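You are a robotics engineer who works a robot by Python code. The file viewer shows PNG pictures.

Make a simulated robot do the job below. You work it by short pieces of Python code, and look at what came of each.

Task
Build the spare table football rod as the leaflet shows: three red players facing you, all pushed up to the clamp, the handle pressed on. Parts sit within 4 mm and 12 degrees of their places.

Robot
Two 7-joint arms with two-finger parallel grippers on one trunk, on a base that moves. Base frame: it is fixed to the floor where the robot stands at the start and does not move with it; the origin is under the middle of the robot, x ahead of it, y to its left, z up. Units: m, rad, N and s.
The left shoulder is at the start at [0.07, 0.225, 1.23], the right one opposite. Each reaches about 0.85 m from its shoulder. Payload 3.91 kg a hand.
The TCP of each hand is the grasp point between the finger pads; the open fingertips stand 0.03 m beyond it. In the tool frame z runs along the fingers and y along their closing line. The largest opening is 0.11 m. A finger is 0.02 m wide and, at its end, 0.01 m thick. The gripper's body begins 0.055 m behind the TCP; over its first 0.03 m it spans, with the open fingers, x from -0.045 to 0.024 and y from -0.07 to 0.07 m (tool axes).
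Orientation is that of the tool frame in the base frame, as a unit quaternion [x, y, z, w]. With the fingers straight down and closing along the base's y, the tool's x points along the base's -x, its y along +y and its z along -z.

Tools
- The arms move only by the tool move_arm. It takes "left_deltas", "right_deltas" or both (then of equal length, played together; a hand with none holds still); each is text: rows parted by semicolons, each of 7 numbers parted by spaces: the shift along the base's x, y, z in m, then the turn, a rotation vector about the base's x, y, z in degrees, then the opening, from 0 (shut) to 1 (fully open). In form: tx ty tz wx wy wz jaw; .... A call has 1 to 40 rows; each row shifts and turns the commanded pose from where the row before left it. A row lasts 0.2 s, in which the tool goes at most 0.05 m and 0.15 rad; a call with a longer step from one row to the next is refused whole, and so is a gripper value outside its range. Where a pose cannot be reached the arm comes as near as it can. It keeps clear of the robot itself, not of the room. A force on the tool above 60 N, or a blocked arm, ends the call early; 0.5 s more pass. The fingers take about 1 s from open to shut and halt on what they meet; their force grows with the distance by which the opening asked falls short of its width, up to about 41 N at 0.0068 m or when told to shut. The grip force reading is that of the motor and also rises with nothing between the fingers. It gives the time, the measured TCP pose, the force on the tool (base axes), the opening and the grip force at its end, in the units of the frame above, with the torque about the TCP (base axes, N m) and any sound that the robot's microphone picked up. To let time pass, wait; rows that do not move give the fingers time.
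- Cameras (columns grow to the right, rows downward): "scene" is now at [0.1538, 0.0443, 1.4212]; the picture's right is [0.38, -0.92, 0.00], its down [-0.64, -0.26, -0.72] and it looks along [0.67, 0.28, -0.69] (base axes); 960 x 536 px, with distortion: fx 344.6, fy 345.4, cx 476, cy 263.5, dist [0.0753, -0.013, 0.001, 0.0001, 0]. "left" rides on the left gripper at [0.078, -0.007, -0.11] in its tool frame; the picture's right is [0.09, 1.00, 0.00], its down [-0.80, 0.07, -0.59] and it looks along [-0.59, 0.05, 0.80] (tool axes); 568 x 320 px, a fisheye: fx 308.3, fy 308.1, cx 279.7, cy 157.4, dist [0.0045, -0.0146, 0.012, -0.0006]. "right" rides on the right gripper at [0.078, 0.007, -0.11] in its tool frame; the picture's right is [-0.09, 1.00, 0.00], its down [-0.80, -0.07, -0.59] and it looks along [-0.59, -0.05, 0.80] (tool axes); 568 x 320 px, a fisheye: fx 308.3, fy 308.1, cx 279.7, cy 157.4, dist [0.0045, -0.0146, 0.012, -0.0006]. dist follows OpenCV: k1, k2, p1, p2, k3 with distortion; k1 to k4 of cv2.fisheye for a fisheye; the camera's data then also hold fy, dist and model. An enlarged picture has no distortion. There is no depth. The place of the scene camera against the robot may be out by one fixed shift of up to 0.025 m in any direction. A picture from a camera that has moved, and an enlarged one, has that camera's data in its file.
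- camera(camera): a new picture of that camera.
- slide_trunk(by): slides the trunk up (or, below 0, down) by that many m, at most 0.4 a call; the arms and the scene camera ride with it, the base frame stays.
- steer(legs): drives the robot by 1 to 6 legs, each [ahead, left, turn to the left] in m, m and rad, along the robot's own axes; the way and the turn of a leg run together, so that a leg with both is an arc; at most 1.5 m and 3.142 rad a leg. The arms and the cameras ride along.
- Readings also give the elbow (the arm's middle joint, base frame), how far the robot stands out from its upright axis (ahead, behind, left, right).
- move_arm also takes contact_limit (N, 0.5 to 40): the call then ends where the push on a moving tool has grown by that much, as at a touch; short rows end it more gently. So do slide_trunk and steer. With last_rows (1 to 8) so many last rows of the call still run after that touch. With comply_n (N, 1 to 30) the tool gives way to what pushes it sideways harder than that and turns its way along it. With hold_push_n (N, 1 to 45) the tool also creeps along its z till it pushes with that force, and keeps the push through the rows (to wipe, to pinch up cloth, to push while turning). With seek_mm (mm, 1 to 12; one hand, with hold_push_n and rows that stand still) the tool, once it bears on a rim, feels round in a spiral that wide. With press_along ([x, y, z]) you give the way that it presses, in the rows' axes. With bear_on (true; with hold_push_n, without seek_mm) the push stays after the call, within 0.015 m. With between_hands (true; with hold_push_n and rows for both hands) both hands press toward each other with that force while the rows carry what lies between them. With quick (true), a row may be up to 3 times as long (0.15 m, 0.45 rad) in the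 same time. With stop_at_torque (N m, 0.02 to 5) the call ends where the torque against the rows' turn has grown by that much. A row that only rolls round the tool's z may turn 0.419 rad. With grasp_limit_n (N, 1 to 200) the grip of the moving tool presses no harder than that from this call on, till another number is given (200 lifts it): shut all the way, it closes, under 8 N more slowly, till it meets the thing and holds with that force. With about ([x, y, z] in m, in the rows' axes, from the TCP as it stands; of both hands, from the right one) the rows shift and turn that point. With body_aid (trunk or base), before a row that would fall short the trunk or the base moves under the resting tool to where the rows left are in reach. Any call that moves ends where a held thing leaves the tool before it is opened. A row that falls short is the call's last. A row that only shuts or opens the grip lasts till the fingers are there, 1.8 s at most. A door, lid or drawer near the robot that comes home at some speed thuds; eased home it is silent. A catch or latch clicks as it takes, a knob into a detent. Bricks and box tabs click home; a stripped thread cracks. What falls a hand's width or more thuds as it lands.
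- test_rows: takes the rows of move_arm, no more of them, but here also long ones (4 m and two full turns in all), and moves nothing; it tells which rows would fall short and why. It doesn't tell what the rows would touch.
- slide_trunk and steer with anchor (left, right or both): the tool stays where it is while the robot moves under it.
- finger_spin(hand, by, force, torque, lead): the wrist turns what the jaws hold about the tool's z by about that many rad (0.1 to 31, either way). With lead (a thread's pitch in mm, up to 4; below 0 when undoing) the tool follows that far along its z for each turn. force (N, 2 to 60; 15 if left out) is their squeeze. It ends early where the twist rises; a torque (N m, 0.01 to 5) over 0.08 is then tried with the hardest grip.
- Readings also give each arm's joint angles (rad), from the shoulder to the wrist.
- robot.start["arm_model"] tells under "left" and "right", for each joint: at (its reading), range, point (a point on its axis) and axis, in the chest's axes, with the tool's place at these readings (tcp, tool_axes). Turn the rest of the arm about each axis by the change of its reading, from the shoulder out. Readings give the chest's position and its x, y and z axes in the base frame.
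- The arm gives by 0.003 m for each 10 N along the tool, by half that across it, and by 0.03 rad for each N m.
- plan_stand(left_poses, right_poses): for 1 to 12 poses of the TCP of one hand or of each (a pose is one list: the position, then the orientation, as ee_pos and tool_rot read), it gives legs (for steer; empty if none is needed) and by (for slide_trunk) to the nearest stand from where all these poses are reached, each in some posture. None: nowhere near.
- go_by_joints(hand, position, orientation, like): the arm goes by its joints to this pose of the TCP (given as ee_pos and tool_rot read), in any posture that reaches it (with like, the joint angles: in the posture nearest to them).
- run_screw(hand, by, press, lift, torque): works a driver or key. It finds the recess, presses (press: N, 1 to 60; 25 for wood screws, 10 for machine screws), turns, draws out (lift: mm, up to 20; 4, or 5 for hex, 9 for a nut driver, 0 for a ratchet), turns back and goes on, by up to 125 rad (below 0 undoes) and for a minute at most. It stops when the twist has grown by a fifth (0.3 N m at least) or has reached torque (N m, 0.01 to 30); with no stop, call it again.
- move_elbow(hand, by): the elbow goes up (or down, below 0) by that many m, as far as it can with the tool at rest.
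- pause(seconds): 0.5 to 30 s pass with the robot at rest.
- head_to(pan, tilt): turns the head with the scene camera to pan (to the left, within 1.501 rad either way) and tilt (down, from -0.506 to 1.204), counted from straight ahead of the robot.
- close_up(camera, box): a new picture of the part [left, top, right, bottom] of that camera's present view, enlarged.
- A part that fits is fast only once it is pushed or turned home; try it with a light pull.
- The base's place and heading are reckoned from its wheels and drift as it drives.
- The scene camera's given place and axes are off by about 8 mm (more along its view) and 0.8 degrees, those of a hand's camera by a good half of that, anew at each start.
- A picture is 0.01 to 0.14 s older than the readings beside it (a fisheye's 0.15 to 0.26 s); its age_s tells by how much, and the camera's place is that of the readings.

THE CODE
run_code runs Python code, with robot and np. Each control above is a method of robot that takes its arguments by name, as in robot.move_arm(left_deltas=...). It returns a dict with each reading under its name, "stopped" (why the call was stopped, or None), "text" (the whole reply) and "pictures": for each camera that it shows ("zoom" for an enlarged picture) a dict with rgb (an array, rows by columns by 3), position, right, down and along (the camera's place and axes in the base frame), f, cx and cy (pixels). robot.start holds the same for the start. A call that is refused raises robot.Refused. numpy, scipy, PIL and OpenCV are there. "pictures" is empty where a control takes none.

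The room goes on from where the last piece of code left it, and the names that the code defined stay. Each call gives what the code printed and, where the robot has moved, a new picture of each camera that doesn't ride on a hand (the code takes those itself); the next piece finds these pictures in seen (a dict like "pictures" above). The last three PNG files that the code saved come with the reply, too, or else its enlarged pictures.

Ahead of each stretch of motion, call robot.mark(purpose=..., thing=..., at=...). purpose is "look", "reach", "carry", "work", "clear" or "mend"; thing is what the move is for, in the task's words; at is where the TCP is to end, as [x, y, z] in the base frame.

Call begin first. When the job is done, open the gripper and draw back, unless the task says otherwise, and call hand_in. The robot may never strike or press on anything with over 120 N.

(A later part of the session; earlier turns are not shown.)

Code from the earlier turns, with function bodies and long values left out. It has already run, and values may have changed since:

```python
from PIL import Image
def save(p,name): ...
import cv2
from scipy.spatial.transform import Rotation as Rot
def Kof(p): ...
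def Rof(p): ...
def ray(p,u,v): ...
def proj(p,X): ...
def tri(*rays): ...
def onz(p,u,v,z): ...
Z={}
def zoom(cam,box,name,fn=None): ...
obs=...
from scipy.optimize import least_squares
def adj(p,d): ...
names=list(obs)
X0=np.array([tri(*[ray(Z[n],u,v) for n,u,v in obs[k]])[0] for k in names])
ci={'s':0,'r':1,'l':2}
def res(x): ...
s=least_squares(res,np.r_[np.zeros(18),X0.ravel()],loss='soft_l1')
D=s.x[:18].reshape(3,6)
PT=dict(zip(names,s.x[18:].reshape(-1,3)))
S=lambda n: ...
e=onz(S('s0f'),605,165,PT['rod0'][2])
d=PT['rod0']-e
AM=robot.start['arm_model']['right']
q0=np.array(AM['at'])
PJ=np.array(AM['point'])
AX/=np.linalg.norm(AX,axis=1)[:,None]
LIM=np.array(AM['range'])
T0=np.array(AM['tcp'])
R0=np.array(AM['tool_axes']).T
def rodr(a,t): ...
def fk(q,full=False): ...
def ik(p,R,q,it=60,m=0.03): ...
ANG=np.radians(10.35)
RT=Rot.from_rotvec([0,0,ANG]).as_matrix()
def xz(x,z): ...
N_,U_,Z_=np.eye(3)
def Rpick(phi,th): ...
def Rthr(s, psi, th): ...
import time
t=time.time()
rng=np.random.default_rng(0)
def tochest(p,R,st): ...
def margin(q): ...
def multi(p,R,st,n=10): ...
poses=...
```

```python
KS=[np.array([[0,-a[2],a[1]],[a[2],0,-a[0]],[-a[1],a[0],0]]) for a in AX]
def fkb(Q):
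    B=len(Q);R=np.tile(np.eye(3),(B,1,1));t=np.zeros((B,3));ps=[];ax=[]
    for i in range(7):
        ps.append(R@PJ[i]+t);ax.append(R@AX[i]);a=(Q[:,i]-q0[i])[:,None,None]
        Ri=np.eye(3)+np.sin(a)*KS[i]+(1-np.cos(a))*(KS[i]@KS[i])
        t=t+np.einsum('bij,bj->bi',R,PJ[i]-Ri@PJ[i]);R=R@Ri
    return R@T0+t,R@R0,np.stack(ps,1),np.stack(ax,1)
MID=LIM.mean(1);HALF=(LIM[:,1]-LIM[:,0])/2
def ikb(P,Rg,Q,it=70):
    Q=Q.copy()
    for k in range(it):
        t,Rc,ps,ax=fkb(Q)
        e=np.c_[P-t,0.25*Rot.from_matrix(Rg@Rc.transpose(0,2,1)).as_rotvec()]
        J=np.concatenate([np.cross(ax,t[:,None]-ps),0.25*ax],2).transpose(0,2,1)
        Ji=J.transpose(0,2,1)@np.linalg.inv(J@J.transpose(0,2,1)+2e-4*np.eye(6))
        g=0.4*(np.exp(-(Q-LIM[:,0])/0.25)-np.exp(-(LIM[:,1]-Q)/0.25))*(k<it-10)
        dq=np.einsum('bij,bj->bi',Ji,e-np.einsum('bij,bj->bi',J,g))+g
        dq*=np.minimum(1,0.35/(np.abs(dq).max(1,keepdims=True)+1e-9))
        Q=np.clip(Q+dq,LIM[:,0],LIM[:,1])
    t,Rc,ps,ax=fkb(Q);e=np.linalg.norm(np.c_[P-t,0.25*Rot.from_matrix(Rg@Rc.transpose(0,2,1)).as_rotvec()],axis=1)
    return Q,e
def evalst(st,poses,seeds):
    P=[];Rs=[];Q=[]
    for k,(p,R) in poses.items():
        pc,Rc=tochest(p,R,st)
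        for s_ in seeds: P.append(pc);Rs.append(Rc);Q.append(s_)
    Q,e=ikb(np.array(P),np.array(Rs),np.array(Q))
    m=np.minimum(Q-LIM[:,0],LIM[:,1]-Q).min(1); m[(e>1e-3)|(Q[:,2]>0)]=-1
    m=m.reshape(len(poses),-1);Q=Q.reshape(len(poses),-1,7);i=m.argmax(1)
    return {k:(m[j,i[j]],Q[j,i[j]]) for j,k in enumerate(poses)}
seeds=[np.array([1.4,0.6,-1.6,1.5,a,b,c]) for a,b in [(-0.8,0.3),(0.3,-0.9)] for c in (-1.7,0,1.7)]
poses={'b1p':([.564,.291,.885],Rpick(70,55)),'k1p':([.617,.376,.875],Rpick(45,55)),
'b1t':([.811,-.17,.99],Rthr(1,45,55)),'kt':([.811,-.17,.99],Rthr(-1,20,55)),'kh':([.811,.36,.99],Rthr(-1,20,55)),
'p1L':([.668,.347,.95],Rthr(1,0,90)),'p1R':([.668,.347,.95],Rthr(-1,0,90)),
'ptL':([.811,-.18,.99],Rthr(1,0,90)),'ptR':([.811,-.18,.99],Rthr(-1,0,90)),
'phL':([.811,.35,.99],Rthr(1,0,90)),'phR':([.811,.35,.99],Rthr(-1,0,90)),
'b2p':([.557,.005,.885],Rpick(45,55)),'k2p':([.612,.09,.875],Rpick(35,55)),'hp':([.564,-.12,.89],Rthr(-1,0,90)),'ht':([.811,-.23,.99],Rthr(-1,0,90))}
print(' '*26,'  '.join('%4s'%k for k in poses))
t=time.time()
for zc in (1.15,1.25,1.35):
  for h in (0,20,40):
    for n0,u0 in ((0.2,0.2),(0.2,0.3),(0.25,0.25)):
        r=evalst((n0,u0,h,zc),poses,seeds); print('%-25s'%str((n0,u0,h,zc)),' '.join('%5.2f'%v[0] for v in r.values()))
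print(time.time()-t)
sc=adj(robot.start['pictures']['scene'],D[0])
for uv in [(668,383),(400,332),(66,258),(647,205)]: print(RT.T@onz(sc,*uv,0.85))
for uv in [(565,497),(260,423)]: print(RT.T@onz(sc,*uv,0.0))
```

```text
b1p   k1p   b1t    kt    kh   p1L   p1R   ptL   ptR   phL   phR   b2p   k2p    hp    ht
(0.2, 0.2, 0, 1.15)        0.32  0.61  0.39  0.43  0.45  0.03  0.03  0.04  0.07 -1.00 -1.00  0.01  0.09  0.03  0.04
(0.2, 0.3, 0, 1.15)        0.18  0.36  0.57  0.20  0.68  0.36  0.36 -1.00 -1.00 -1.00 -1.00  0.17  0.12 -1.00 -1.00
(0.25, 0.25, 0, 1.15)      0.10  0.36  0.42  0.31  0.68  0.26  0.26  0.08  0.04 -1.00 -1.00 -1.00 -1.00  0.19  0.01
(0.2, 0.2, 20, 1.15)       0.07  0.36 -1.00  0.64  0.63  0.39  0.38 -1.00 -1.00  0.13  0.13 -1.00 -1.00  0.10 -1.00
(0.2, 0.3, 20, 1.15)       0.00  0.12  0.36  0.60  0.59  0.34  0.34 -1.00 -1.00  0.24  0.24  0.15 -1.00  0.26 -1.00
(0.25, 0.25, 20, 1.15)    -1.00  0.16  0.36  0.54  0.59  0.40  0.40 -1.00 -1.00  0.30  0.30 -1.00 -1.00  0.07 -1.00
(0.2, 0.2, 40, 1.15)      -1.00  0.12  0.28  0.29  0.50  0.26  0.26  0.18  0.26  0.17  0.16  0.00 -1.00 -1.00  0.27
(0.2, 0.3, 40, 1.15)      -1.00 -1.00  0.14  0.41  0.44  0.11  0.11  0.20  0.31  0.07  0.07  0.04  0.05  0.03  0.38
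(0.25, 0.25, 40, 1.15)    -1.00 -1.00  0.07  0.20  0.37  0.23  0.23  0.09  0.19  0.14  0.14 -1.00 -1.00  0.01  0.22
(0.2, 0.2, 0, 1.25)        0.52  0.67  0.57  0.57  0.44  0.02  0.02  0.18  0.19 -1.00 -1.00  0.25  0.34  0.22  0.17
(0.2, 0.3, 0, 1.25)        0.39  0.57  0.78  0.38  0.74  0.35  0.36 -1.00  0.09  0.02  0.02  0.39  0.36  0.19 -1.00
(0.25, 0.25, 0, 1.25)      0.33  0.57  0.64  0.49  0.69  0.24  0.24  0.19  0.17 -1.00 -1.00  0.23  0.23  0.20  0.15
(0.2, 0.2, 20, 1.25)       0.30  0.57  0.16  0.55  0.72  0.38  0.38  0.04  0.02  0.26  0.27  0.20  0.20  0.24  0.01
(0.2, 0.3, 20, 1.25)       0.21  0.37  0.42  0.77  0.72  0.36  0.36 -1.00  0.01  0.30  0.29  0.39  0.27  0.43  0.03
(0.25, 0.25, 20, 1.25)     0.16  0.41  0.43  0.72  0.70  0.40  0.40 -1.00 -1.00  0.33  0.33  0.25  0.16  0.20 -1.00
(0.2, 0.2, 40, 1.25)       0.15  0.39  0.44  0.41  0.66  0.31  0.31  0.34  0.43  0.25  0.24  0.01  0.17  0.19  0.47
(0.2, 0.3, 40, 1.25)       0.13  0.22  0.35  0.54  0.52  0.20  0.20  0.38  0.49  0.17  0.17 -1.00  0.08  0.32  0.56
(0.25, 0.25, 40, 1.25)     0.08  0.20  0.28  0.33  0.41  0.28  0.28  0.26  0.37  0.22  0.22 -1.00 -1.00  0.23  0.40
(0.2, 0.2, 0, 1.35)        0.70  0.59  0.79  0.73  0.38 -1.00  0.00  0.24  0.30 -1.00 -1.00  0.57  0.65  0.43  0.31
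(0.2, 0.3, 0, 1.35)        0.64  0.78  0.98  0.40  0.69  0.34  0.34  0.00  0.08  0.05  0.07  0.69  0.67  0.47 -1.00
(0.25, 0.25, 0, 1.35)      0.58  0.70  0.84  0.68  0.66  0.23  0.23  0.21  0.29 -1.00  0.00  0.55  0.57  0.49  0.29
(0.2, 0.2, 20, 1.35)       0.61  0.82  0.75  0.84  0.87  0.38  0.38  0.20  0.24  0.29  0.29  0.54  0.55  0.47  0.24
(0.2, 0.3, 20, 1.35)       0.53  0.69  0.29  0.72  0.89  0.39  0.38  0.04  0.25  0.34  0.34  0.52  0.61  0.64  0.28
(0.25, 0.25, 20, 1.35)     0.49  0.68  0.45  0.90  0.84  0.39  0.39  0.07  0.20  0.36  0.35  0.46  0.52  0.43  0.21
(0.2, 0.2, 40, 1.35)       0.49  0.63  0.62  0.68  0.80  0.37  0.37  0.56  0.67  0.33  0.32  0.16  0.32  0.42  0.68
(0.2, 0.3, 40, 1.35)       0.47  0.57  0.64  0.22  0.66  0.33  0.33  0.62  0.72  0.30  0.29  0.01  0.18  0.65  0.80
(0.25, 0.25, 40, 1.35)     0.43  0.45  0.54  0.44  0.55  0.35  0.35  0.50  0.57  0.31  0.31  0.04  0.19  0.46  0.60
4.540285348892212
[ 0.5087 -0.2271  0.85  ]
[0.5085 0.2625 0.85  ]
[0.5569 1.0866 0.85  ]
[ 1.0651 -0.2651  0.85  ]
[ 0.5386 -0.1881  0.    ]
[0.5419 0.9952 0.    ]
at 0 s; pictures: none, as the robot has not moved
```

```python
print(' '*26,'  '.join('%4s'%k for k in poses))
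for zc in (1.34,1.40):
  for h in (15,25,33):
    for n0,u0 in ((0.17,0.2),(0.2,0.15),(0.2,0.22),(0.23,0.2)):
        r=evalst((n0,u0,h,zc),poses,seeds); print('%-25s'%str((n0,u0,h,zc)),' '.join('%5.2f'%v[0] for v in r.values()))
r=evalst((0.2,0.2,25,1.38),poses,seeds)
for k,v in r.items(): print(k,np.round(v[1],2),np.round(fk(v[1],True)[2][3],2))
```

```text
b1p   k1p   b1t    kt    kh   p1L   p1R   ptL   ptR   phL   phR   b2p   k2p    hp    ht
(0.17, 0.2, 15, 1.34)      0.67  0.84  0.79  0.71  0.79  0.35  0.35  0.21  0.26  0.13  0.15  0.53  0.58  0.52  0.26
(0.2, 0.15, 15, 1.34)      0.70  0.68  0.62  0.77  0.68  0.22  0.22  0.30  0.26  0.04  0.05  0.45  0.55  0.44  0.25
(0.2, 0.22, 15, 1.34)      0.59  0.81  0.79  0.70  0.84  0.37  0.37  0.18  0.24  0.18  0.19  0.52  0.53  0.51  0.24
(0.23, 0.2, 15, 1.34)      0.57  0.76  0.68  0.77  0.84  0.37  0.37  0.24  0.23  0.21  0.21  0.47  0.49  0.40  0.22
(0.17, 0.2, 25, 1.34)      0.58  0.83  0.64  0.86  0.86  0.38  0.38  0.13  0.21  0.28  0.28  0.54  0.54  0.49  0.21
(0.2, 0.15, 25, 1.34)      0.61  0.83  0.65  0.89  0.85  0.37  0.37  0.21  0.19  0.21  0.25  0.46  0.50  0.36  0.18
(0.2, 0.22, 25, 1.34)      0.52  0.76  0.59  0.90  0.87  0.39  0.38  0.09  0.18  0.33  0.32  0.47  0.51  0.44  0.19
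(0.23, 0.2, 25, 1.34)      0.50  0.74  0.60  0.80  0.86  0.39  0.39  0.16  0.17  0.34  0.33  0.43  0.48  0.35  0.18
(0.17, 0.2, 33, 1.34)      0.53  0.76  0.71  0.80  0.88  0.38  0.37  0.04  0.18  0.32  0.31  0.35  0.51  0.46  0.18
(0.2, 0.15, 33, 1.34)      0.55  0.82  0.38  0.70  0.87  0.38  0.38  0.25  0.29  0.32  0.32  0.36  0.48  0.32  0.46
(0.2, 0.22, 33, 1.34)      0.47  0.69  0.65  0.73  0.85  0.37  0.37  0.53  0.50  0.33  0.33  0.25  0.41  0.43  0.54
(0.23, 0.2, 33, 1.34)      0.46  0.61  0.54  0.65  0.78  0.38  0.38  0.53  0.60  0.34  0.34  0.23  0.38  0.34  0.65
(0.17, 0.2, 15, 1.4)       0.71  0.75  0.90  0.86  0.72  0.34  0.34  0.24  0.36 -1.00 -1.00  0.75  0.80  0.67  0.38
(0.2, 0.15, 15, 1.4)       0.70  0.60  0.74  0.92  0.62  0.17  0.20  0.35  0.35 -1.00 -1.00  0.68  0.76  0.61  0.35
(0.2, 0.22, 15, 1.4)       0.65  0.81  0.91  0.88  0.85  0.37  0.37  0.21  0.35  0.17  0.22  0.74  0.76  0.67  0.36
(0.23, 0.2, 15, 1.4)       0.61  0.74  0.81  0.94  0.84  0.36  0.36  0.26  0.35  0.14  0.19  0.70  0.72  0.57  0.35
(0.17, 0.2, 25, 1.4)       0.71  0.89  0.89  1.01  0.96  0.39  0.39  0.19  0.35  0.30  0.36  0.60  0.69  0.65  0.37
(0.2, 0.15, 25, 1.4)       0.69  0.76  0.74  1.01  0.92  0.37  0.37  0.30  0.34  0.22  0.28  0.59  0.64  0.53  0.35
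(0.2, 0.22, 25, 1.4)       0.64  0.82  0.53  1.03  0.97  0.40  0.40  0.14  0.35  0.36  0.35  0.52  0.62  0.61  0.36
(0.23, 0.2, 25, 1.4)       0.60  0.77  0.65  0.93  0.98  0.40  0.39  0.19  0.35  0.36  0.35  0.49  0.57  0.52  0.37
(0.17, 0.2, 33, 1.4)       0.71  0.85  0.65  0.95  0.99  0.41  0.40  0.12  0.37  0.36  0.35  0.42  0.55  0.62  0.39
(0.2, 0.15, 33, 1.4)       0.68  0.82  0.65  0.86  0.99  0.40  0.40  0.26  0.38  0.36  0.35  0.44  0.53  0.50  0.41
(0.2, 0.22, 33, 1.4)       0.64  0.74  0.64  0.91  0.97  0.41  0.40  0.10  0.42  0.37  0.36  0.36  0.48  0.59  0.44
(0.23, 0.2, 33, 1.4)       0.59  0.66  0.68  0.83  0.91  0.41  0.40  0.30  0.54  0.37  0.37  0.34  0.46  0.51  0.59
b1p [ 0.52  0.91 -1.72  1.83  0.38 -0.27 -2.35] [ 0.16 -0.45 -0.17]
k1p [ 0.58  0.53 -1.73  1.57  0.6  -0.69 -2.17] [ 0.21 -0.36 -0.23]
b1t [ 1.    1.45 -1.68  1.73 -0.68 -1.1  -2.37] [ 0.11 -0.52 -0.03]
kt [ 0.84  1.6  -1.57  1.25 -0.35  0.75  0.32] [ 0.08 -0.53 -0.01]
kh [ 1.17  0.7  -1.6   1.41 -0.53 -0.2   0.84] [ 0.29 -0.4  -0.09]
p1L [ 1.5   0.25 -2.05  1.37 -1.07  0.03 -1.55] [ 0.36 -0.28 -0.03]
p1R [ 1.5   0.25 -2.04  1.37 -1.08  0.02  1.58] [ 0.36 -0.28 -0.03]
ptL [ 1.58  1.37 -2.06  1.2  -1.13  0.16 -2.83] [ 0.14 -0.52 -0.01]
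ptR [ 1.42  1.38 -1.84  1.19 -1.17  0.12  0.28] [ 0.14 -0.52 -0.02]
phL [ 1.53  0.07 -2.16  0.73 -1.12  0.39 -1.94] [ 0.37 -0.23 -0.02]
phR [ 1.52  0.07 -2.15  0.73 -1.13  0.38  1.19] [ 0.37 -0.23 -0.03]
b2p [-0.15  1.36 -1.5   1.85  0.94  0.02 -2.19] [ 0.06 -0.52 -0.08]
k2p [ 0.03  1.17 -1.46  1.86  0.85 -0.3  -2.21] [ 0.07 -0.5  -0.14]
hp [ 0.55  1.69 -1.6   1.99 -0.55 -0.26  0.59] [ 0.06 -0.53  0.01]
ht [ 1.39  1.39 -1.84  1.05 -1.16  0.19  0.14] [ 0.14 -0.52 -0.02]
at 0 s; pictures: none, as the robot has not moved
```

```python
tgt=RT@np.array([0.2,0.2,0]); th=ANG+np.radians(25)+0.002
M=np.array([[np.sin(th),-(1-np.cos(th))],[1-np.cos(th),np.sin(th)]])/th
al=np.linalg.solve(M,tgt[:2]-[0.0007,-0.0033]); print(al,th)
robot.mark(purpose='reach',thing='first blue bushing (take the stand at the bench)',at=[0.487,0.534,1.44])
r=robot.slide_trunk(by=0.16); print(r['stopped'])
r=robot.steer(legs=[[float(al[0]),float(al[1]),float(th)]]); print(r['stopped'])
r=robot.head_to(pan=-0.65,tilt=0.9); print(r['text']); last=r
```

```text
[0.228  0.1788] 0.6189738905799955
None
None
clock: 6.8
left_ee_pos: [0.1569, 0.7488, 1.3773]
left_tool_rot: [-0.311, 0.95, -0.002, -0.001]
left_wrist_force: [0.0, -0.7, 0.0]
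left_torque: [0.02, 0.03, -0.02]
left_finger_gap: 0.1098
left_grip_force: 0.1
left_joint angles: [0.4, 2.489, -0.101, 2.075, -1.463, 0.93, 1.885]
left_elbow: [-0.0823, 0.5652, 1.615]
right_ee_pos: [0.487, 0.5392, 1.4404]
right_tool_rot: [-0.31, 0.951, -0.001, 0.0]
right_wrist_force: [-0.1, -1.0, -0.9]
right_torque: [-0.04, -0.01, -0.01]
right_finger_gap: 0.1099
right_grip_force: 0.1
right_joint angles: [2.667, -0.187, -2.138, 1.19, -1.459, 1.267, 2.672]
right_elbow: [0.4269, 0.2365, 1.6438]
trunk travel left (down, up): [-0.885, 0.055]
robot x, y, heading: [0.1633, 0.2369, 0.631]
stands out: [0.491, 0.265, 0.486, 0.287]
chest position: [0.1634, 0.2403, 1.3892]
chest axes: [[0.8077, 0.5897, -0.0026], [-0.5897, 0.8077, -0.0019], [0.0009, 0.0031, 1.0]]
head pan, tilt: [-0.648, 0.901]
at 7 s; pictures: scene
```

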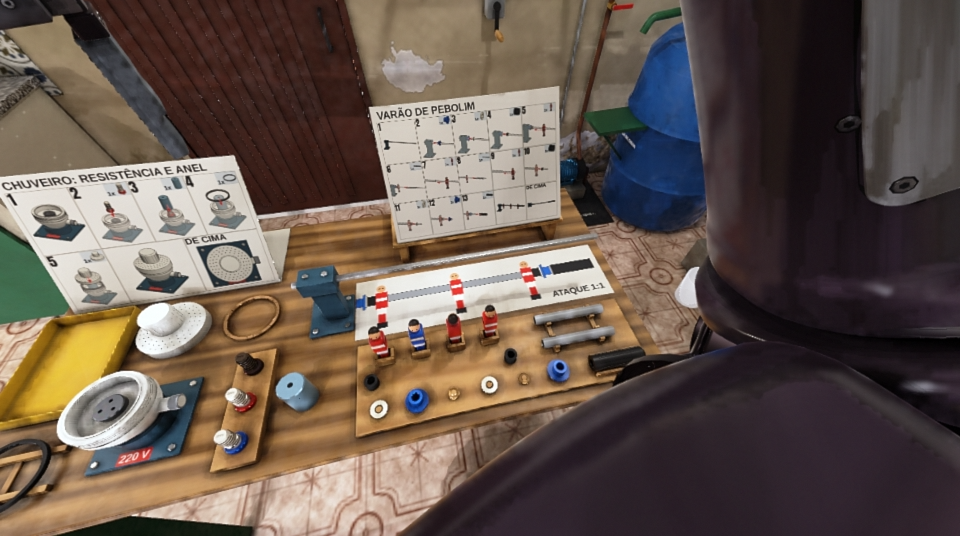

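```python
sc1=seen['scene']; print({k:v for k,v in sc1.items() if k!='rgb'})
p=zoom('scene',[350,80,590,250],'s1a')
p=zoom('scene',[450,95,565,160],'s1b')
p=zoom('scene',[455,170,565,232],'s1c')
```

```text
{'position': array([0.3013, 0.2696, 1.5664]), 'right': array([-0.0172, -0.9998,  0.0031]), 'down': array([-0.7843,  0.0116, -0.6203]), 'along': array([ 0.6202, -0.0131, -0.7843]), 'f': 344.6, 'cx': 476.0, 'cy': 263.5, 'fy': 345.4, 'dist': array([ 0.0753, -0.013 ,  0.001 ,  0.0001,  0.    ]), 'model': 'radial', 'age_s': 0.019}
at 7 s; pictures: s1a.png, s1b.png, s1c.png
```

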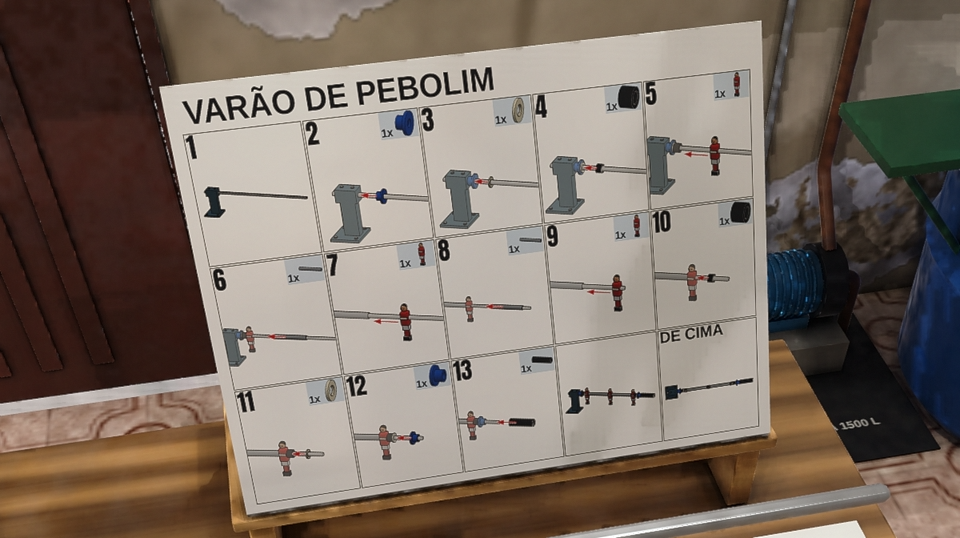

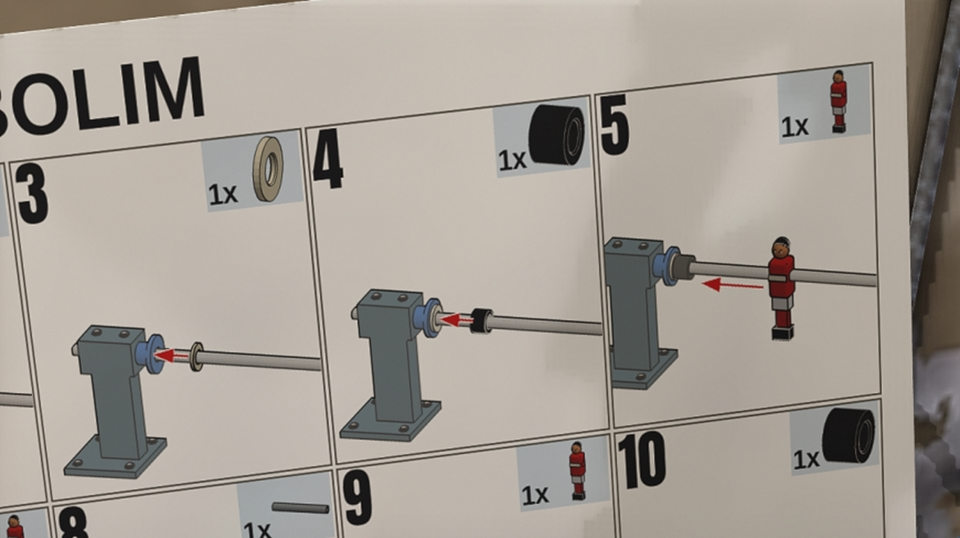

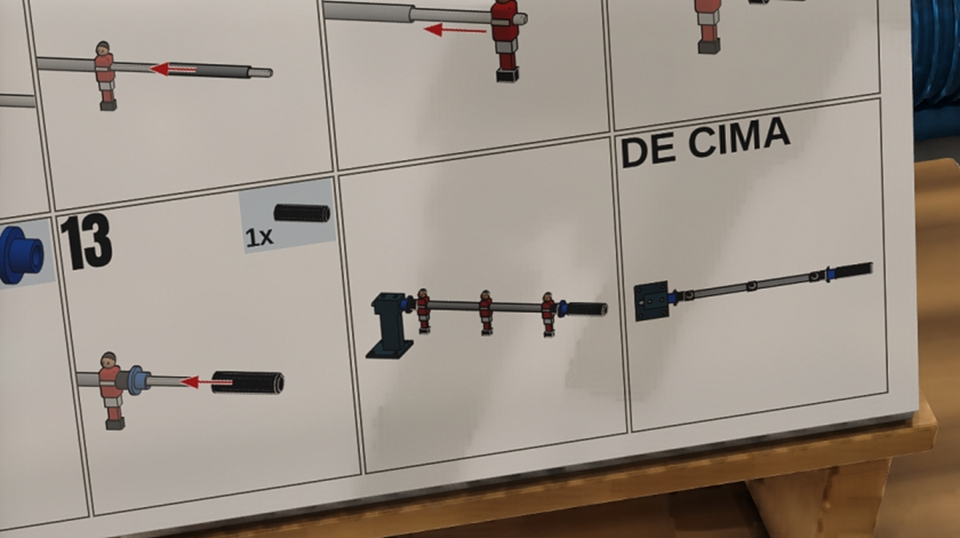

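```python
p=zoom('scene',[285,255,485,370],'s1d')
p=zoom('scene',[345,325,545,440],'s1e')
p=zoom('scene',[440,225,660,385],'s1f')
```

```text
at 7 s; pictures: s1d.png, s1e.png, s1f.png
```

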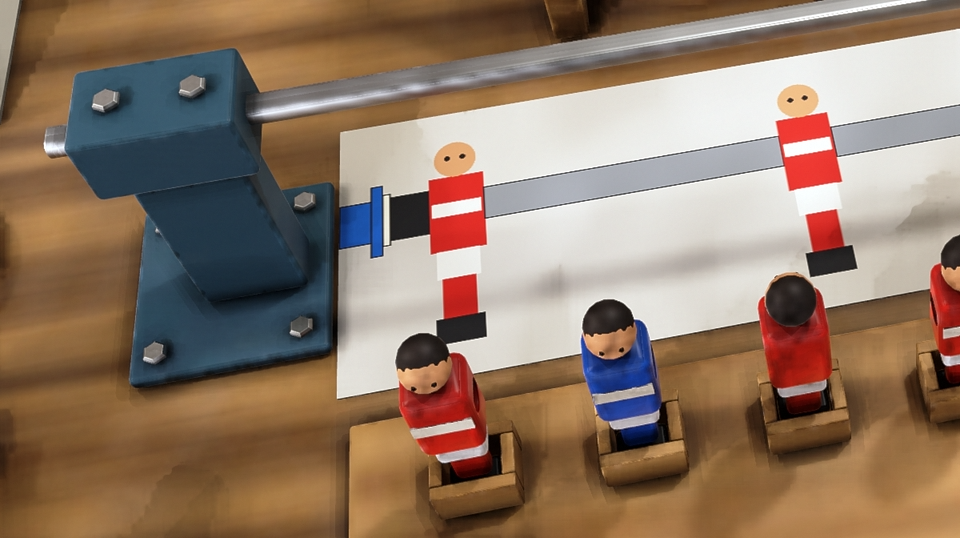

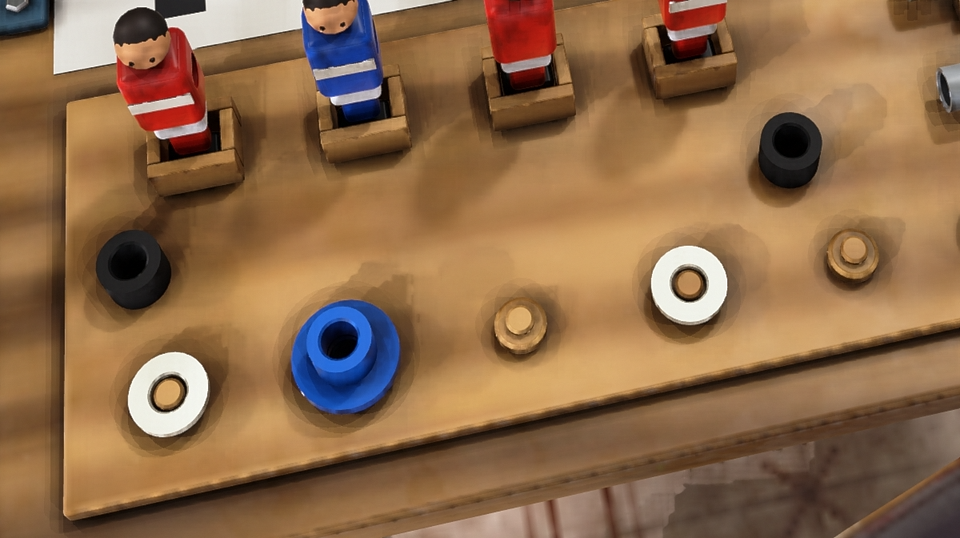

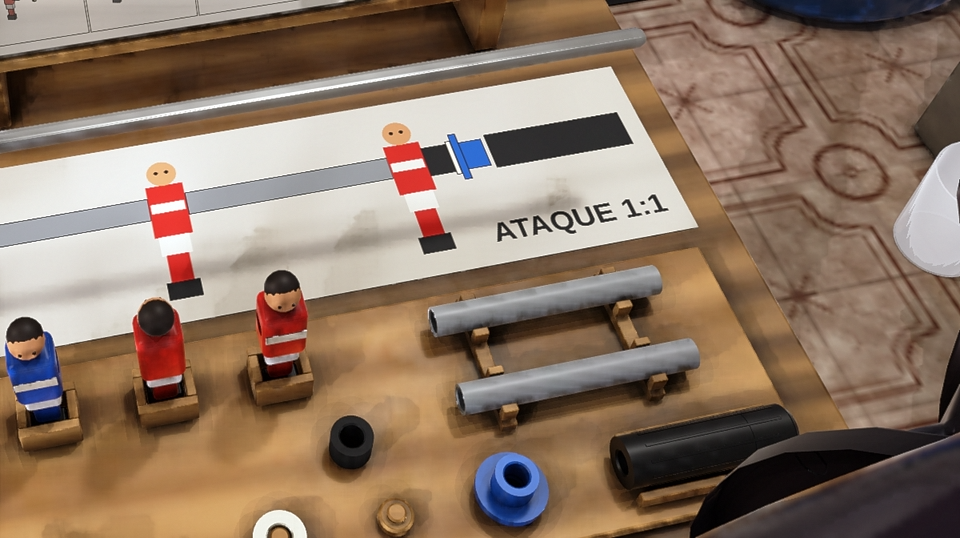

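```python
add={'w1':[('s1e',168,393)],'w2':[('s1e',688,284)],'b1':[('s1e',338,339)],'k1':[('s1e',128,259)],'k2':[('s1e',790,138)],'peg':[('s1e',518,319)],
'corner':[('s1e',65,516)],'peg2':[('s1e',853,247),('s0a',819,484),('r0',222,255)],
'boltA':[('s1d',104,100)],'boltB':[('s1d',191,85)],'boltC':[('s1d',153,351)],'boltD':[('s1d',304,200)],'rod0':[('s1d',251,107)],
'head1':[('s1d',424,362)],'headB':[('s1d',610,328)],'head2':[('s1d',790,299),('s0a',589,111)],'head3':[('s1f',282,292),('s0a',758,130)],
'b2':[('s1f',515,475)],'hhole':[('s1f',620,464)],'sheetFR':[('s1f',698,227)],'sheetBR':[('s1f',611,67),('s0f',612,346)],
'sheetBL':[('s1d',340,132),('s0e',589,319)],'sheetFL':[('s1d',337,398),('s0a',244,165)],'rodE':[('s1f',642,37),('s0f',604,165)],
'tAl':[('s1f',433,322),('s0b',340,115)],'tAr':[('s1f',657,279),('s0b',697,165)],'tBl':[('s1f',461,399),('s0b',328,206)],'tBr':[('s1f',695,353),('s0b',705,263)]}
for k,v in add.items(): obs[k]=obs.get(k,[])+v
def basefix(p,b):  # start views, carried into the present odometry frame
    R=Rot.from_rotvec([0,0,b[2]]).as_matrix(); q=dict(p); c=np.array([0.6,0.25,0])
    q['position']=R@(p['position']-c)+c+[b[0],b[1],0]
    for k in('right','down','along'): q[k]=R@p[k]
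    return q
def camof(n,D,b):
    p=adj(Z[n],D[ci[n[0]]]); return basefix(p,b) if n[1]=='0' else p
names=list(obs); X0=np.array([tri(*[ray(camof(n,D,np.zeros(3)),u,v) for n,u,v in obs[k]])[0] for k in names])
def res(x):
    D=x[:18].reshape(3,6); b=x[18:21]; X=x[21:].reshape(-1,3); r=[]; C={n:camof(n,D,b) for n in Z}
    for k,P in zip(names,X):
        for n,u,v in obs[k]: r+=list((proj(C[n],P)[0]-[u,v])/(1.5 if n[0]=='s' else 1.0))
    r+=list(D[0,:3]/0.015)+list(D[0,3:]/0.01)+list(D[1:,:3].ravel()/0.003)+list(D[1:,3:].ravel()/0.005)+list(b/[.006,.006,.01])
    return np.array(r)
s=least_squares(res,np.r_[D.ravel(),np.zeros(3),X0.ravel()],loss='soft_l1')
D=s.x[:18].reshape(3,6); BF=s.x[18:21]; PT=dict(zip(names,s.x[21:].reshape(-1,3))); print(D,BF, np.abs(s.fun).max(),s.fun.std())
for a,b in [('rod0','rodE'),('w1','w2'),('sheetFL','sheetFR'),('sheetBL','sheetBR')]:
    d=PT[a]-PT[b]; print(a,np.degrees(np.arctan2(-d[0],d[1])),np.linalg.norm(d))
for k in names: print(k,RT.T@PT[k])
```

```text
[[-0.0128  0.0152 -0.0078  0.0086 -0.0054  0.0069]
 [-0.0013  0.0018  0.0001  0.0001 -0.0032  0.0003]
 [ 0.0011 -0.0002  0.0009 -0.0004  0.0046 -0.0008]] [0.0031 0.0079 0.0087] 4.163831740965331 0.656189139746195
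rod0 10.491769681685536 0.5794034020987788
w1 10.657592822226292 0.21785506202893193
sheetFL 10.390866231136041 0.6265251971684058
sheetBL 10.408656752640267 0.6255636440458343
w1 [0.5705 0.3728 0.8634]
w2 [0.5717 0.155  0.8637]
b1 [0.5713 0.3003 0.8835]
k1 [0.6258 0.3861 0.8726]
b2 [0.5711 0.0102 0.8876]
k2 [0.6225 0.0973 0.8727]
peg [0.5713 0.2279 0.8636]
corner [0.5361 0.4173 0.8502]
head1 [0.6775 0.3584 0.9641]
headB [0.6766 0.2825 0.9657]
hhole [ 0.5726 -0.0617  0.8683]
boltA [0.8132 0.4838 1.0004]
boltB [0.8131 0.4472 1.001 ]
boltC [0.7758 0.5124 0.8515]
boltD [0.8506 0.4424 0.8525]
rod0 [0.8129 0.4285 0.9796]
sheetFR [ 0.7387 -0.1993  0.8463]
boardFR [ 0.5357 -0.1861  0.8547]
peg2 [0.5716 0.0825 0.8657]
head2 [0.6765 0.2073 0.9646]
head3 [0.6769 0.1316 0.9663]
sheetBR [ 0.8989 -0.1986  0.8471]
sheetBL [0.8983 0.427  0.8434]
sheetFL [0.7383 0.4272 0.8407]
rodE [ 0.8144 -0.1509  0.9815]
tAl [0.6882 0.0232 0.8721]
tAr [ 0.688  -0.1358  0.8747]
tBl [0.6309 0.0228 0.8726]
tBr [ 0.6297 -0.1356  0.8759]
at 7 s; pictures: none, as the robot has not moved
```

```python
ANG=np.radians(10.45); RT=Rot.from_rotvec([0,0,ANG]).as_matrix()
def rect(p,z,n0,n1,u0,u1,ppm=4000,fn='rect.png'):
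    us=np.arange(u1,u0,-1/ppm); ns=np.arange(n1,n0,-1/ppm); Ug,Ng=np.meshgrid(us,ns)
    X=np.c_[Ng.ravel(),Ug.ravel(),np.full(Ug.size,z)]@RT.T; uv=proj(p,X).reshape(*Ug.shape,2).astype(np.float32)
    im=cv2.remap(p['rgb'],uv[...,0],uv[...,1],cv2.INTER_CUBIC); Image.fromarray(im).save(fn); return im
zoom('scene',[345,275,425,335],'s1g'); zoom('scene',[510,240,610,305],'s1h'); zoom('scene',[360,370,440,425],'s1i')
a=rect(adj(Z['s1g'],D[0]),0.843,0.74,0.89,0.31,0.44,5000); b=rect(adj(Z['s1h'],D[0]),0.846,0.74,0.89,-0.2,0.03,5000)
Image.fromarray(np.hstack([a,b])).save('sheet.png'); print(a.shape,b.shape)
import os; os.remove('rect.png'); os.remove('s1g.png'); os.remove('s1h.png')
```

```text
(751, 650, 3) (751, 1150, 3)
at 7 s; pictures: s1i.png, sheet.png
```

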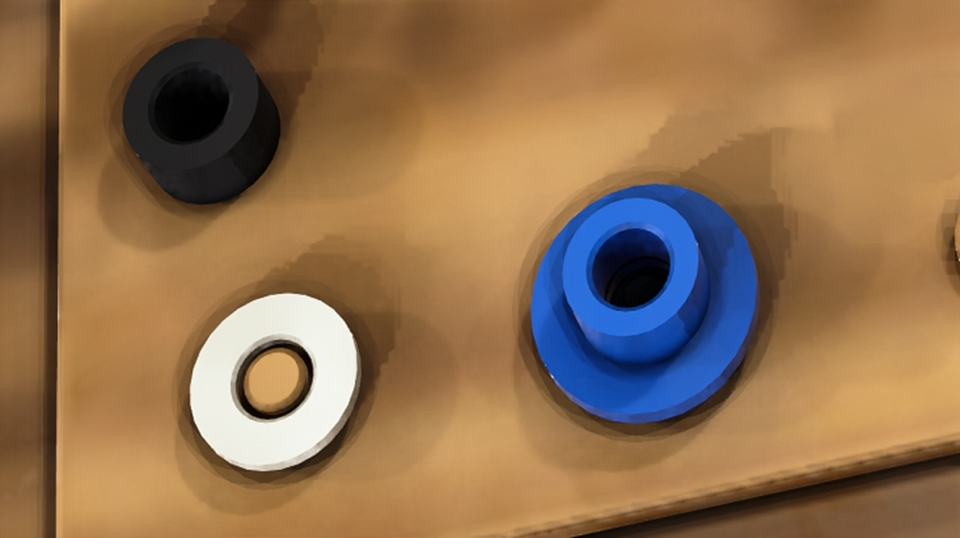

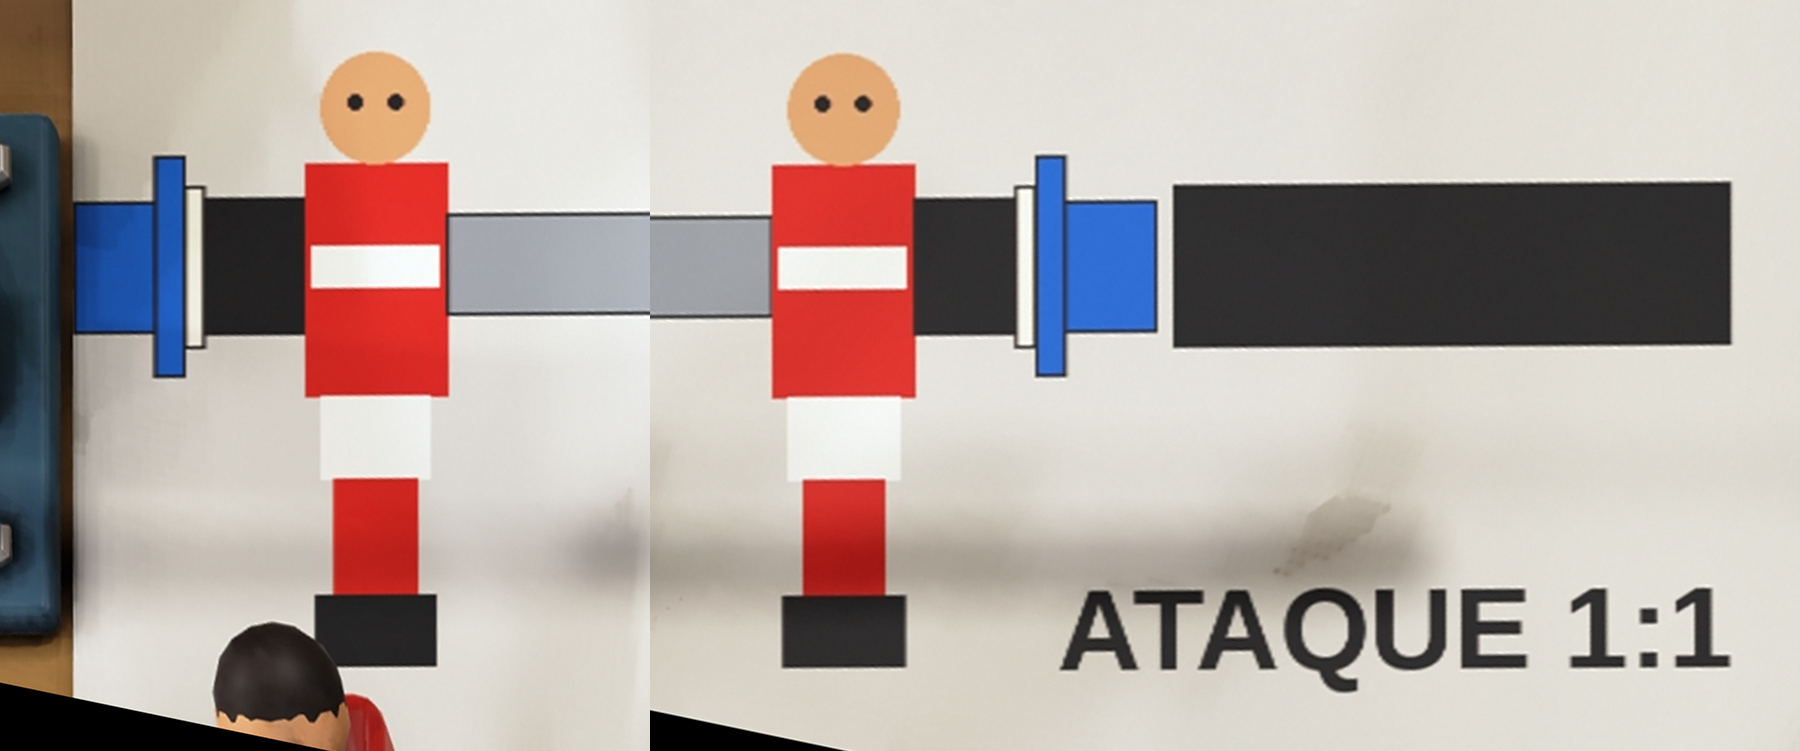

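```python
from scipy.spatial.transform import Slerp
from scipy.interpolate import CubicSpline, PchipInterpolator
def pose(r=None):
    r=r or last; return RT.T@np.array(r['right_ee_pos']), RT.T@Rot.from_quat(r['right_tool_rot']).as_matrix()
def chest(r=None):
    r=r or last; return np.array(r['chest position']),np.array(r['chest axes']).T
def toC(p,R):
    c,A=chest(); return A.T@(RT@p-c),A.T@RT@R
def fromC(p,R=None):
    c,A=chest(); return (c+p@A.T)@RT
def best_q(p,R,sd=None):
    pc,Rc=toC(p,R); sd=np.array(seeds if sd is None else sd)
    Q,e=ikb(np.tile(pc,(len(sd),1)),np.tile(Rc,(len(sd),1,1)),sd,100)
    m=np.minimum(Q-LIM[:,0],LIM[:,1]-Q).min(1); m[e>1e-3]=-1; i=m.argmax(); return Q[i],m[i]
def mark(purpose,thing,p): robot.mark(purpose=purpose,thing=thing,at=[round(float(v),4) for v in RT@np.array(p)])
def plan(wps,jaw,v=0.04,w=0.13,start=None,ease=True,blend=0.35,j0=None):
    """smooth rows through waypoints [(p,R)], bench frame; jaw: end value, or one per waypoint"""
    p0,Ra=start or pose(); P=[p0]+[np.array(a,float) for a,_ in wps]; Rs=[Ra]+[b for _,b in wps]
    J=[JAW if j0 is None else j0]+(list(jaw) if np.ndim(jaw) else [jaw]*len(wps))
    L=[max(np.linalg.norm(P[i+1]-P[i])/v,Rot.from_matrix(Rs[i+1]@Rs[i].T).magnitude()/w,1e-3) for i in range(len(wps))]
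    s=np.r_[0,np.cumsum(L)]; t=np.linspace(0,s[-1],600)
    Pd=np.array([np.interp(t,s,[q[k] for q in P]) for k in range(3)]).T
    Qd=Slerp(s,Rot.from_matrix(np.array(Rs)))(t).as_quat()
    for i in range(1,len(Qd)):
        if Qd[i]@Qd[i-1]<0: Qd[i]*=-1
    if len(wps)>1 and blend>0:
        from scipy.ndimage import gaussian_filter1d
        sg=min(blend*min(L),1.2)/(t[1]); X=np.c_[Pd,Qd]; X=np.vstack([2*X[0]-X[:0:-1],X,2*X[-1]-X[-2::-1]])
        X=gaussian_filter1d(X,sg,axis=0)[599:1199]; Pd=X[:,:3]; Qd=X[:,3:]/np.linalg.norm(X[:,3:],axis=1)[:,None]
    if ease and s[-1]>2.0:
        n=int(np.ceil(s[-1]+1.5)); wts=np.ones(n); wts[0]=0.5; wts[-1]=0.3; wts[-2]=0.7
    else: n=max(1,int(np.ceil(s[-1]))); wts=np.ones(n)
    ts=np.r_[0,np.cumsum(wts)]/wts.sum()*s[-1]
    Pn=np.array([np.interp(ts,t,Pd[:,k]) for k in range(3)]).T; Rn=Slerp(t,Rot.from_quat(Qd))(np.clip(ts,0,t[-1])); Jn=np.interp(ts,s,J)
    if not np.ndim(jaw): Jn[:]=jaw
    rows=[np.r_[RT@(Pn[i+1]-Pn[i]),np.degrees(RT@(Rn[i+1]*Rn[i].inv()).as_rotvec()),Jn[i+1]] for i in range(n)]
    global LP; LP=(Pn,Rn.as_matrix())
    return np.array(rows)
def txt(rows): return '; '.join(' '.join('%.5f'%x for x in r) for r in rows)
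def test(rows):
    r=robot.test_rows(right_deltas=txt(rows)); print(len(rows),'rows:',r['text']); return r
JAW=1.0
def show(r=None):
    r=r or last; p,R=pose(r)
    print('t',r['clock'],'stop',r['stopped'],'| p',p,'F',np.round(RT.T@np.array(r['right_wrist_force']),1),'T',np.round(RT.T@np.array(r['right_torque']),2),'gap',r['right_finger_gap'],'grip',r['right_grip_force'],'\n   q',r['right_joint angles'],{k:v for k,v in r.items() if 'sound' in k or 'heard' in k})
def run(rows,**kw):
    global last,JAW
    r=robot.move_arm(right_deltas=txt(rows),**kw); last=r; JAW=float(rows[-1][6]); show(r); return r
def lineofsight(phi,el):
    phi,el=np.radians([phi,el]); return np.array([np.cos(el)*np.cos(phi),np.cos(el)*np.sin(phi),-np.sin(el)])
B1=RT.T@PT['b1']; Rb=Rpick(55,55)
g=B1+[0,0,-0.002]-0.022*Rb[:,2]; pre=g-0.13*lineofsight(55,55); print(g,pre)
qb,m=best_q(pre,Rb); print(qb,m)
qc=np.array(last['right_joint angles'])
for a in np.linspace(0,1,11):
    t,R,ps,_=fk(qc+(qb-qc)*a,True); print(fromC(t),fromC(ps[3]),fromC(ps[5]))
p0,Ra=pose()
rows=plan([(p0*0.66+pre*0.34,Rpick(205.7+70,12)),(p0*0.33+pre*0.67,Rpick(205.7+140,33)),(pre,Rb)],0.5); test(rows)
```

```text
[0.5615 0.2846 0.8941] [0.5188 0.2235 1.0006]
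[ 0.2083  1.1813 -1.6644  2.3302  0.816  -0.4589 -2.655 ] 0.18306910844462232
[0.5742 0.4387 1.4413] [0.4604 0.1575 1.6439] [0.5741 0.4386 1.6314]
[0.6035 0.4472 1.35  ] [0.5334 0.1483 1.6073] [0.6298 0.444  1.5382]
[0.6009 0.4582 1.2585] [0.5941 0.1324 1.5526] [0.6572 0.4379 1.4388]
[0.5729 0.4685 1.1821] [0.6371 0.1082 1.4857] [0.6593 0.42   1.3442]
[0.5343 0.4755 1.1298] [0.6594 0.0749 1.4143] [0.642  0.3914 1.2618]
[0.5019 0.4759 1.1006] [0.6607 0.0333 1.3466] [0.612  0.3537 1.1957]
[0.4869 0.465  1.0849] [ 0.6434 -0.0147  1.2904] [0.5753 0.3087 1.147 ]
[0.4907 0.4373 1.0709] [ 0.6123 -0.0661  1.2516] [0.5362 0.2582 1.115 ]
[0.5051 0.3879 1.0507] [ 0.5739 -0.117   1.2337] [0.4976 0.2042 1.0988]
[0.5181 0.3154 1.0247] [ 0.5352 -0.1635  1.2372] [0.4614 0.1492 1.0974]
[0.5188 0.2235 1.0006] [ 0.503  -0.2018  1.2594] [0.4295 0.096  1.1095]
31 rows: right hand would fall short: row 22, 23, 24, 25, 26, 27, 28, 29, 30, 31 (row 22: the arm would meet the robot's body; short by 0.017 m and 0.122 rad; another posture of the arm reaches the last pose; with body_aid the robot looks for a place from which the rows are in reach)
at 7 s; pictures: scene
```

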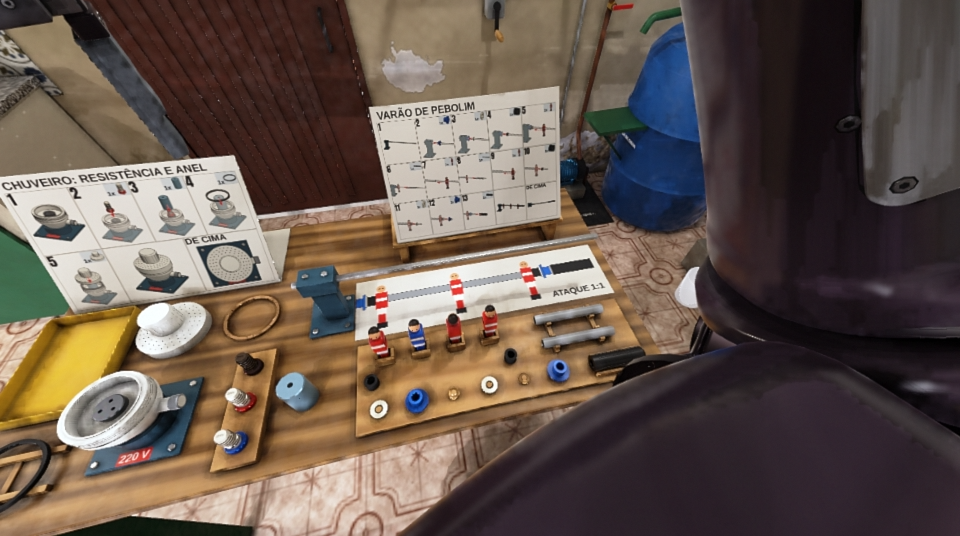

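```python
PH=75; Rb=Rpick(PH,55)
g=B1+[0,0,-0.002]-0.022*Rb[:,2]; pre=g-0.10*lineofsight(PH,60); print(g,pre)
qb,m=best_q(pre,Rb); print(qb,m)
tr=np.array([fromC(fk(qc+(qb-qc)*a)[0]) for a in np.linspace(0,1,11)]); print(tr)
if m>0.3:
    mark('reach','first blue bushing',pre)
    last=robot.go_by_joints(hand='right',position=list(RT@pre),orientation=list(Rot.from_matrix(RT@Rb).as_quat()),like=list(qb)); show(); print(last['text'])
    RD={}
    def hand(name,box=None):
        r=robot.camera(camera='right') if box is None else robot.close_up(camera='right',box=box)
        p=r['pictures']['right' if box is None else 'zoom']; Z[name]=p; RD[name]=last; save(p,name+'.png'); return p
    hand('r2'); hand('r2a',[130,0,430,200])
```

```text
[0.5672 0.2819 0.8941] [0.5543 0.2336 0.9807]
[ 0.4499  1.3023 -1.5905  2.1953  0.2561 -0.1924 -2.4072] 0.31800693851467665
[[0.5742 0.4387 1.4413]
 [0.6041 0.4399 1.367 ]
 [0.6137 0.4425 1.29  ]
 [0.6061 0.4443 1.2192]
 [0.5889 0.4434 1.1604]
 [0.5707 0.4372 1.1146]
 [0.5579 0.4228 1.0791]
 [0.5528 0.3967 1.0495]
 [0.5534 0.3564 1.0228]
 [0.5554 0.3013 0.9989]
 [0.5543 0.2336 0.9807]]
t 13.6 stop None | p [0.5553 0.2333 0.9812] F [-0.  -0.2 -0.9] T [ 0.    0.01 -0.01] gap 0.1099 grip 0.1 
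   q [0.424, 1.311, -1.567, 2.203, 0.257, -0.19, -2.417] {}
clock: 13.6
left_ee_pos: [0.1572, 0.7485, 1.3772]
left_tool_rot: [-0.311, 0.95, -0.002, -0.001]
left_wrist_force: [-0.7, -0.2, -0.3]
left_torque: [0.01, 0.0, 0.0]
left_finger_gap: 0.1098
left_grip_force: 0.1
left_joint angles: [0.396, 2.487, -0.105, 2.068, -1.464, 0.927, 1.878]
left_elbow: [-0.0805, 0.5655, 1.616]
right_ee_pos: [0.5038, 0.3302, 0.9812]
right_tool_rot: [0.652, 0.602, 0.34, -0.312]
right_wrist_force: [0.0, -0.2, -0.9]
right_torque: [0.0, 0.01, -0.01]
right_finger_gap: 0.1099
right_grip_force: 0.1
right_joint angles: [0.424, 1.311, -1.567, 2.203, 0.257, -0.19, -2.417]
right_elbow: [0.5511, -0.1089, 1.3001]
trunk travel left (down, up): [-0.885, 0.055]
robot x, y, heading: [0.1633, 0.2369, 0.631]
stands out: [0.4, 0.265, 0.486, 0.577]
chest position: [0.1637, 0.2392, 1.3891]
chest axes: [[0.8077, 0.5896, -0.002], [-0.5896, 0.8077, -0.0003], [0.0015, 0.0014, 1.0]]
head pan, tilt: [-0.648, 0.901]
at 14 s; pictures: scene, r2.png, r2a.png
```

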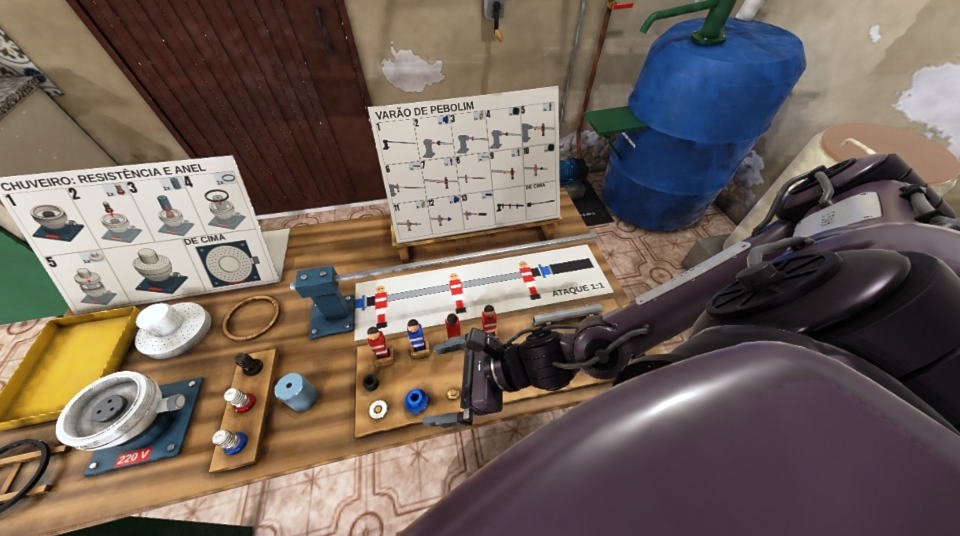

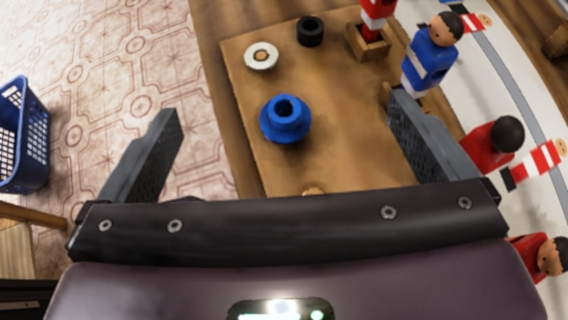

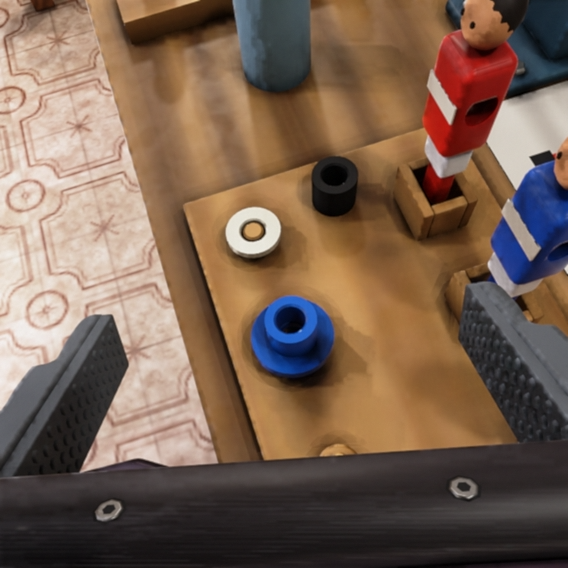

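```python
hand('r2b',[240,25,340,150]); hand('r2c',[90,95,210,215]); hand('r2d',[370,80,490,200])
for n in('r2b','r2c','r2d'): print({k:v for k,v in Z[n].items() if k!='rgb'},Z[n]['rgb'].shape)
p,R=pose()
for y in(-.055,.055):
    for x in(.01,-.01):
        X=RT@(p+R@[x,y,0.03]); print(x,y,proj(Z['r2c' if y<0 else 'r2d'],X))
for k in('b1','w1','k1'): print(k,proj(Z['r2b'],PT[k]))
print(R.T@(RT.T@Z['r2b']['position']-p), R.T@RT.T@Rof(Z['r2b']))
```

```text
{'position': array([0.5078, 0.2832, 1.1067]), 'right': array([ 0.989 , -0.1312, -0.0683]), 'down': array([-0.1461, -0.938 , -0.3146]), 'along': array([-0.0228,  0.321 , -0.9468]), 'f': 1289.4, 'cx': 236.6, 'cy': 598.9, 'age_s': 0.206} (568, 568, 3)
{'position': array([0.5078, 0.2832, 1.1067]), 'right': array([ 0.989 , -0.1312, -0.0683]), 'down': array([-0.1461, -0.938 , -0.3146]), 'along': array([-0.0228,  0.321 , -0.9468]), 'f': 1163.2, 'cx': 835.4, 'cy': 294.7, 'age_s': 0.206} (568, 568, 3)
{'position': array([0.5078, 0.2832, 1.1067]), 'right': array([ 0.989 , -0.1312, -0.0683]), 'down': array([-0.1461, -0.938 , -0.3146]), 'along': array([-0.0228,  0.321 , -0.9468]), 'f': 1065.7, 'cx': -321.6, 'cy': 359.2, 'age_s': 0.206} (568, 568, 3)
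0.01 -0.055 [[405.8787  99.696 ]]
-0.01 -0.055 [[448.5166 225.2369]]
0.01 0.055 [[ 51.7919 118.4951]]
-0.01 0.055 [[ 35.8731 242.0794]]
b1 [[238.9665 403.7124]]
w1 [[142.5501 172.6446]]
k1 [[355.8013  25.2738]]
[ 0.076   0.0081 -0.1101] [[-0.0871 -0.8011 -0.5923]
 [ 0.9962 -0.0705 -0.0511]
 [-0.0009 -0.5945  0.8041]]
at 14 s; pictures: r2b.png, r2c.png, r2d.png
```

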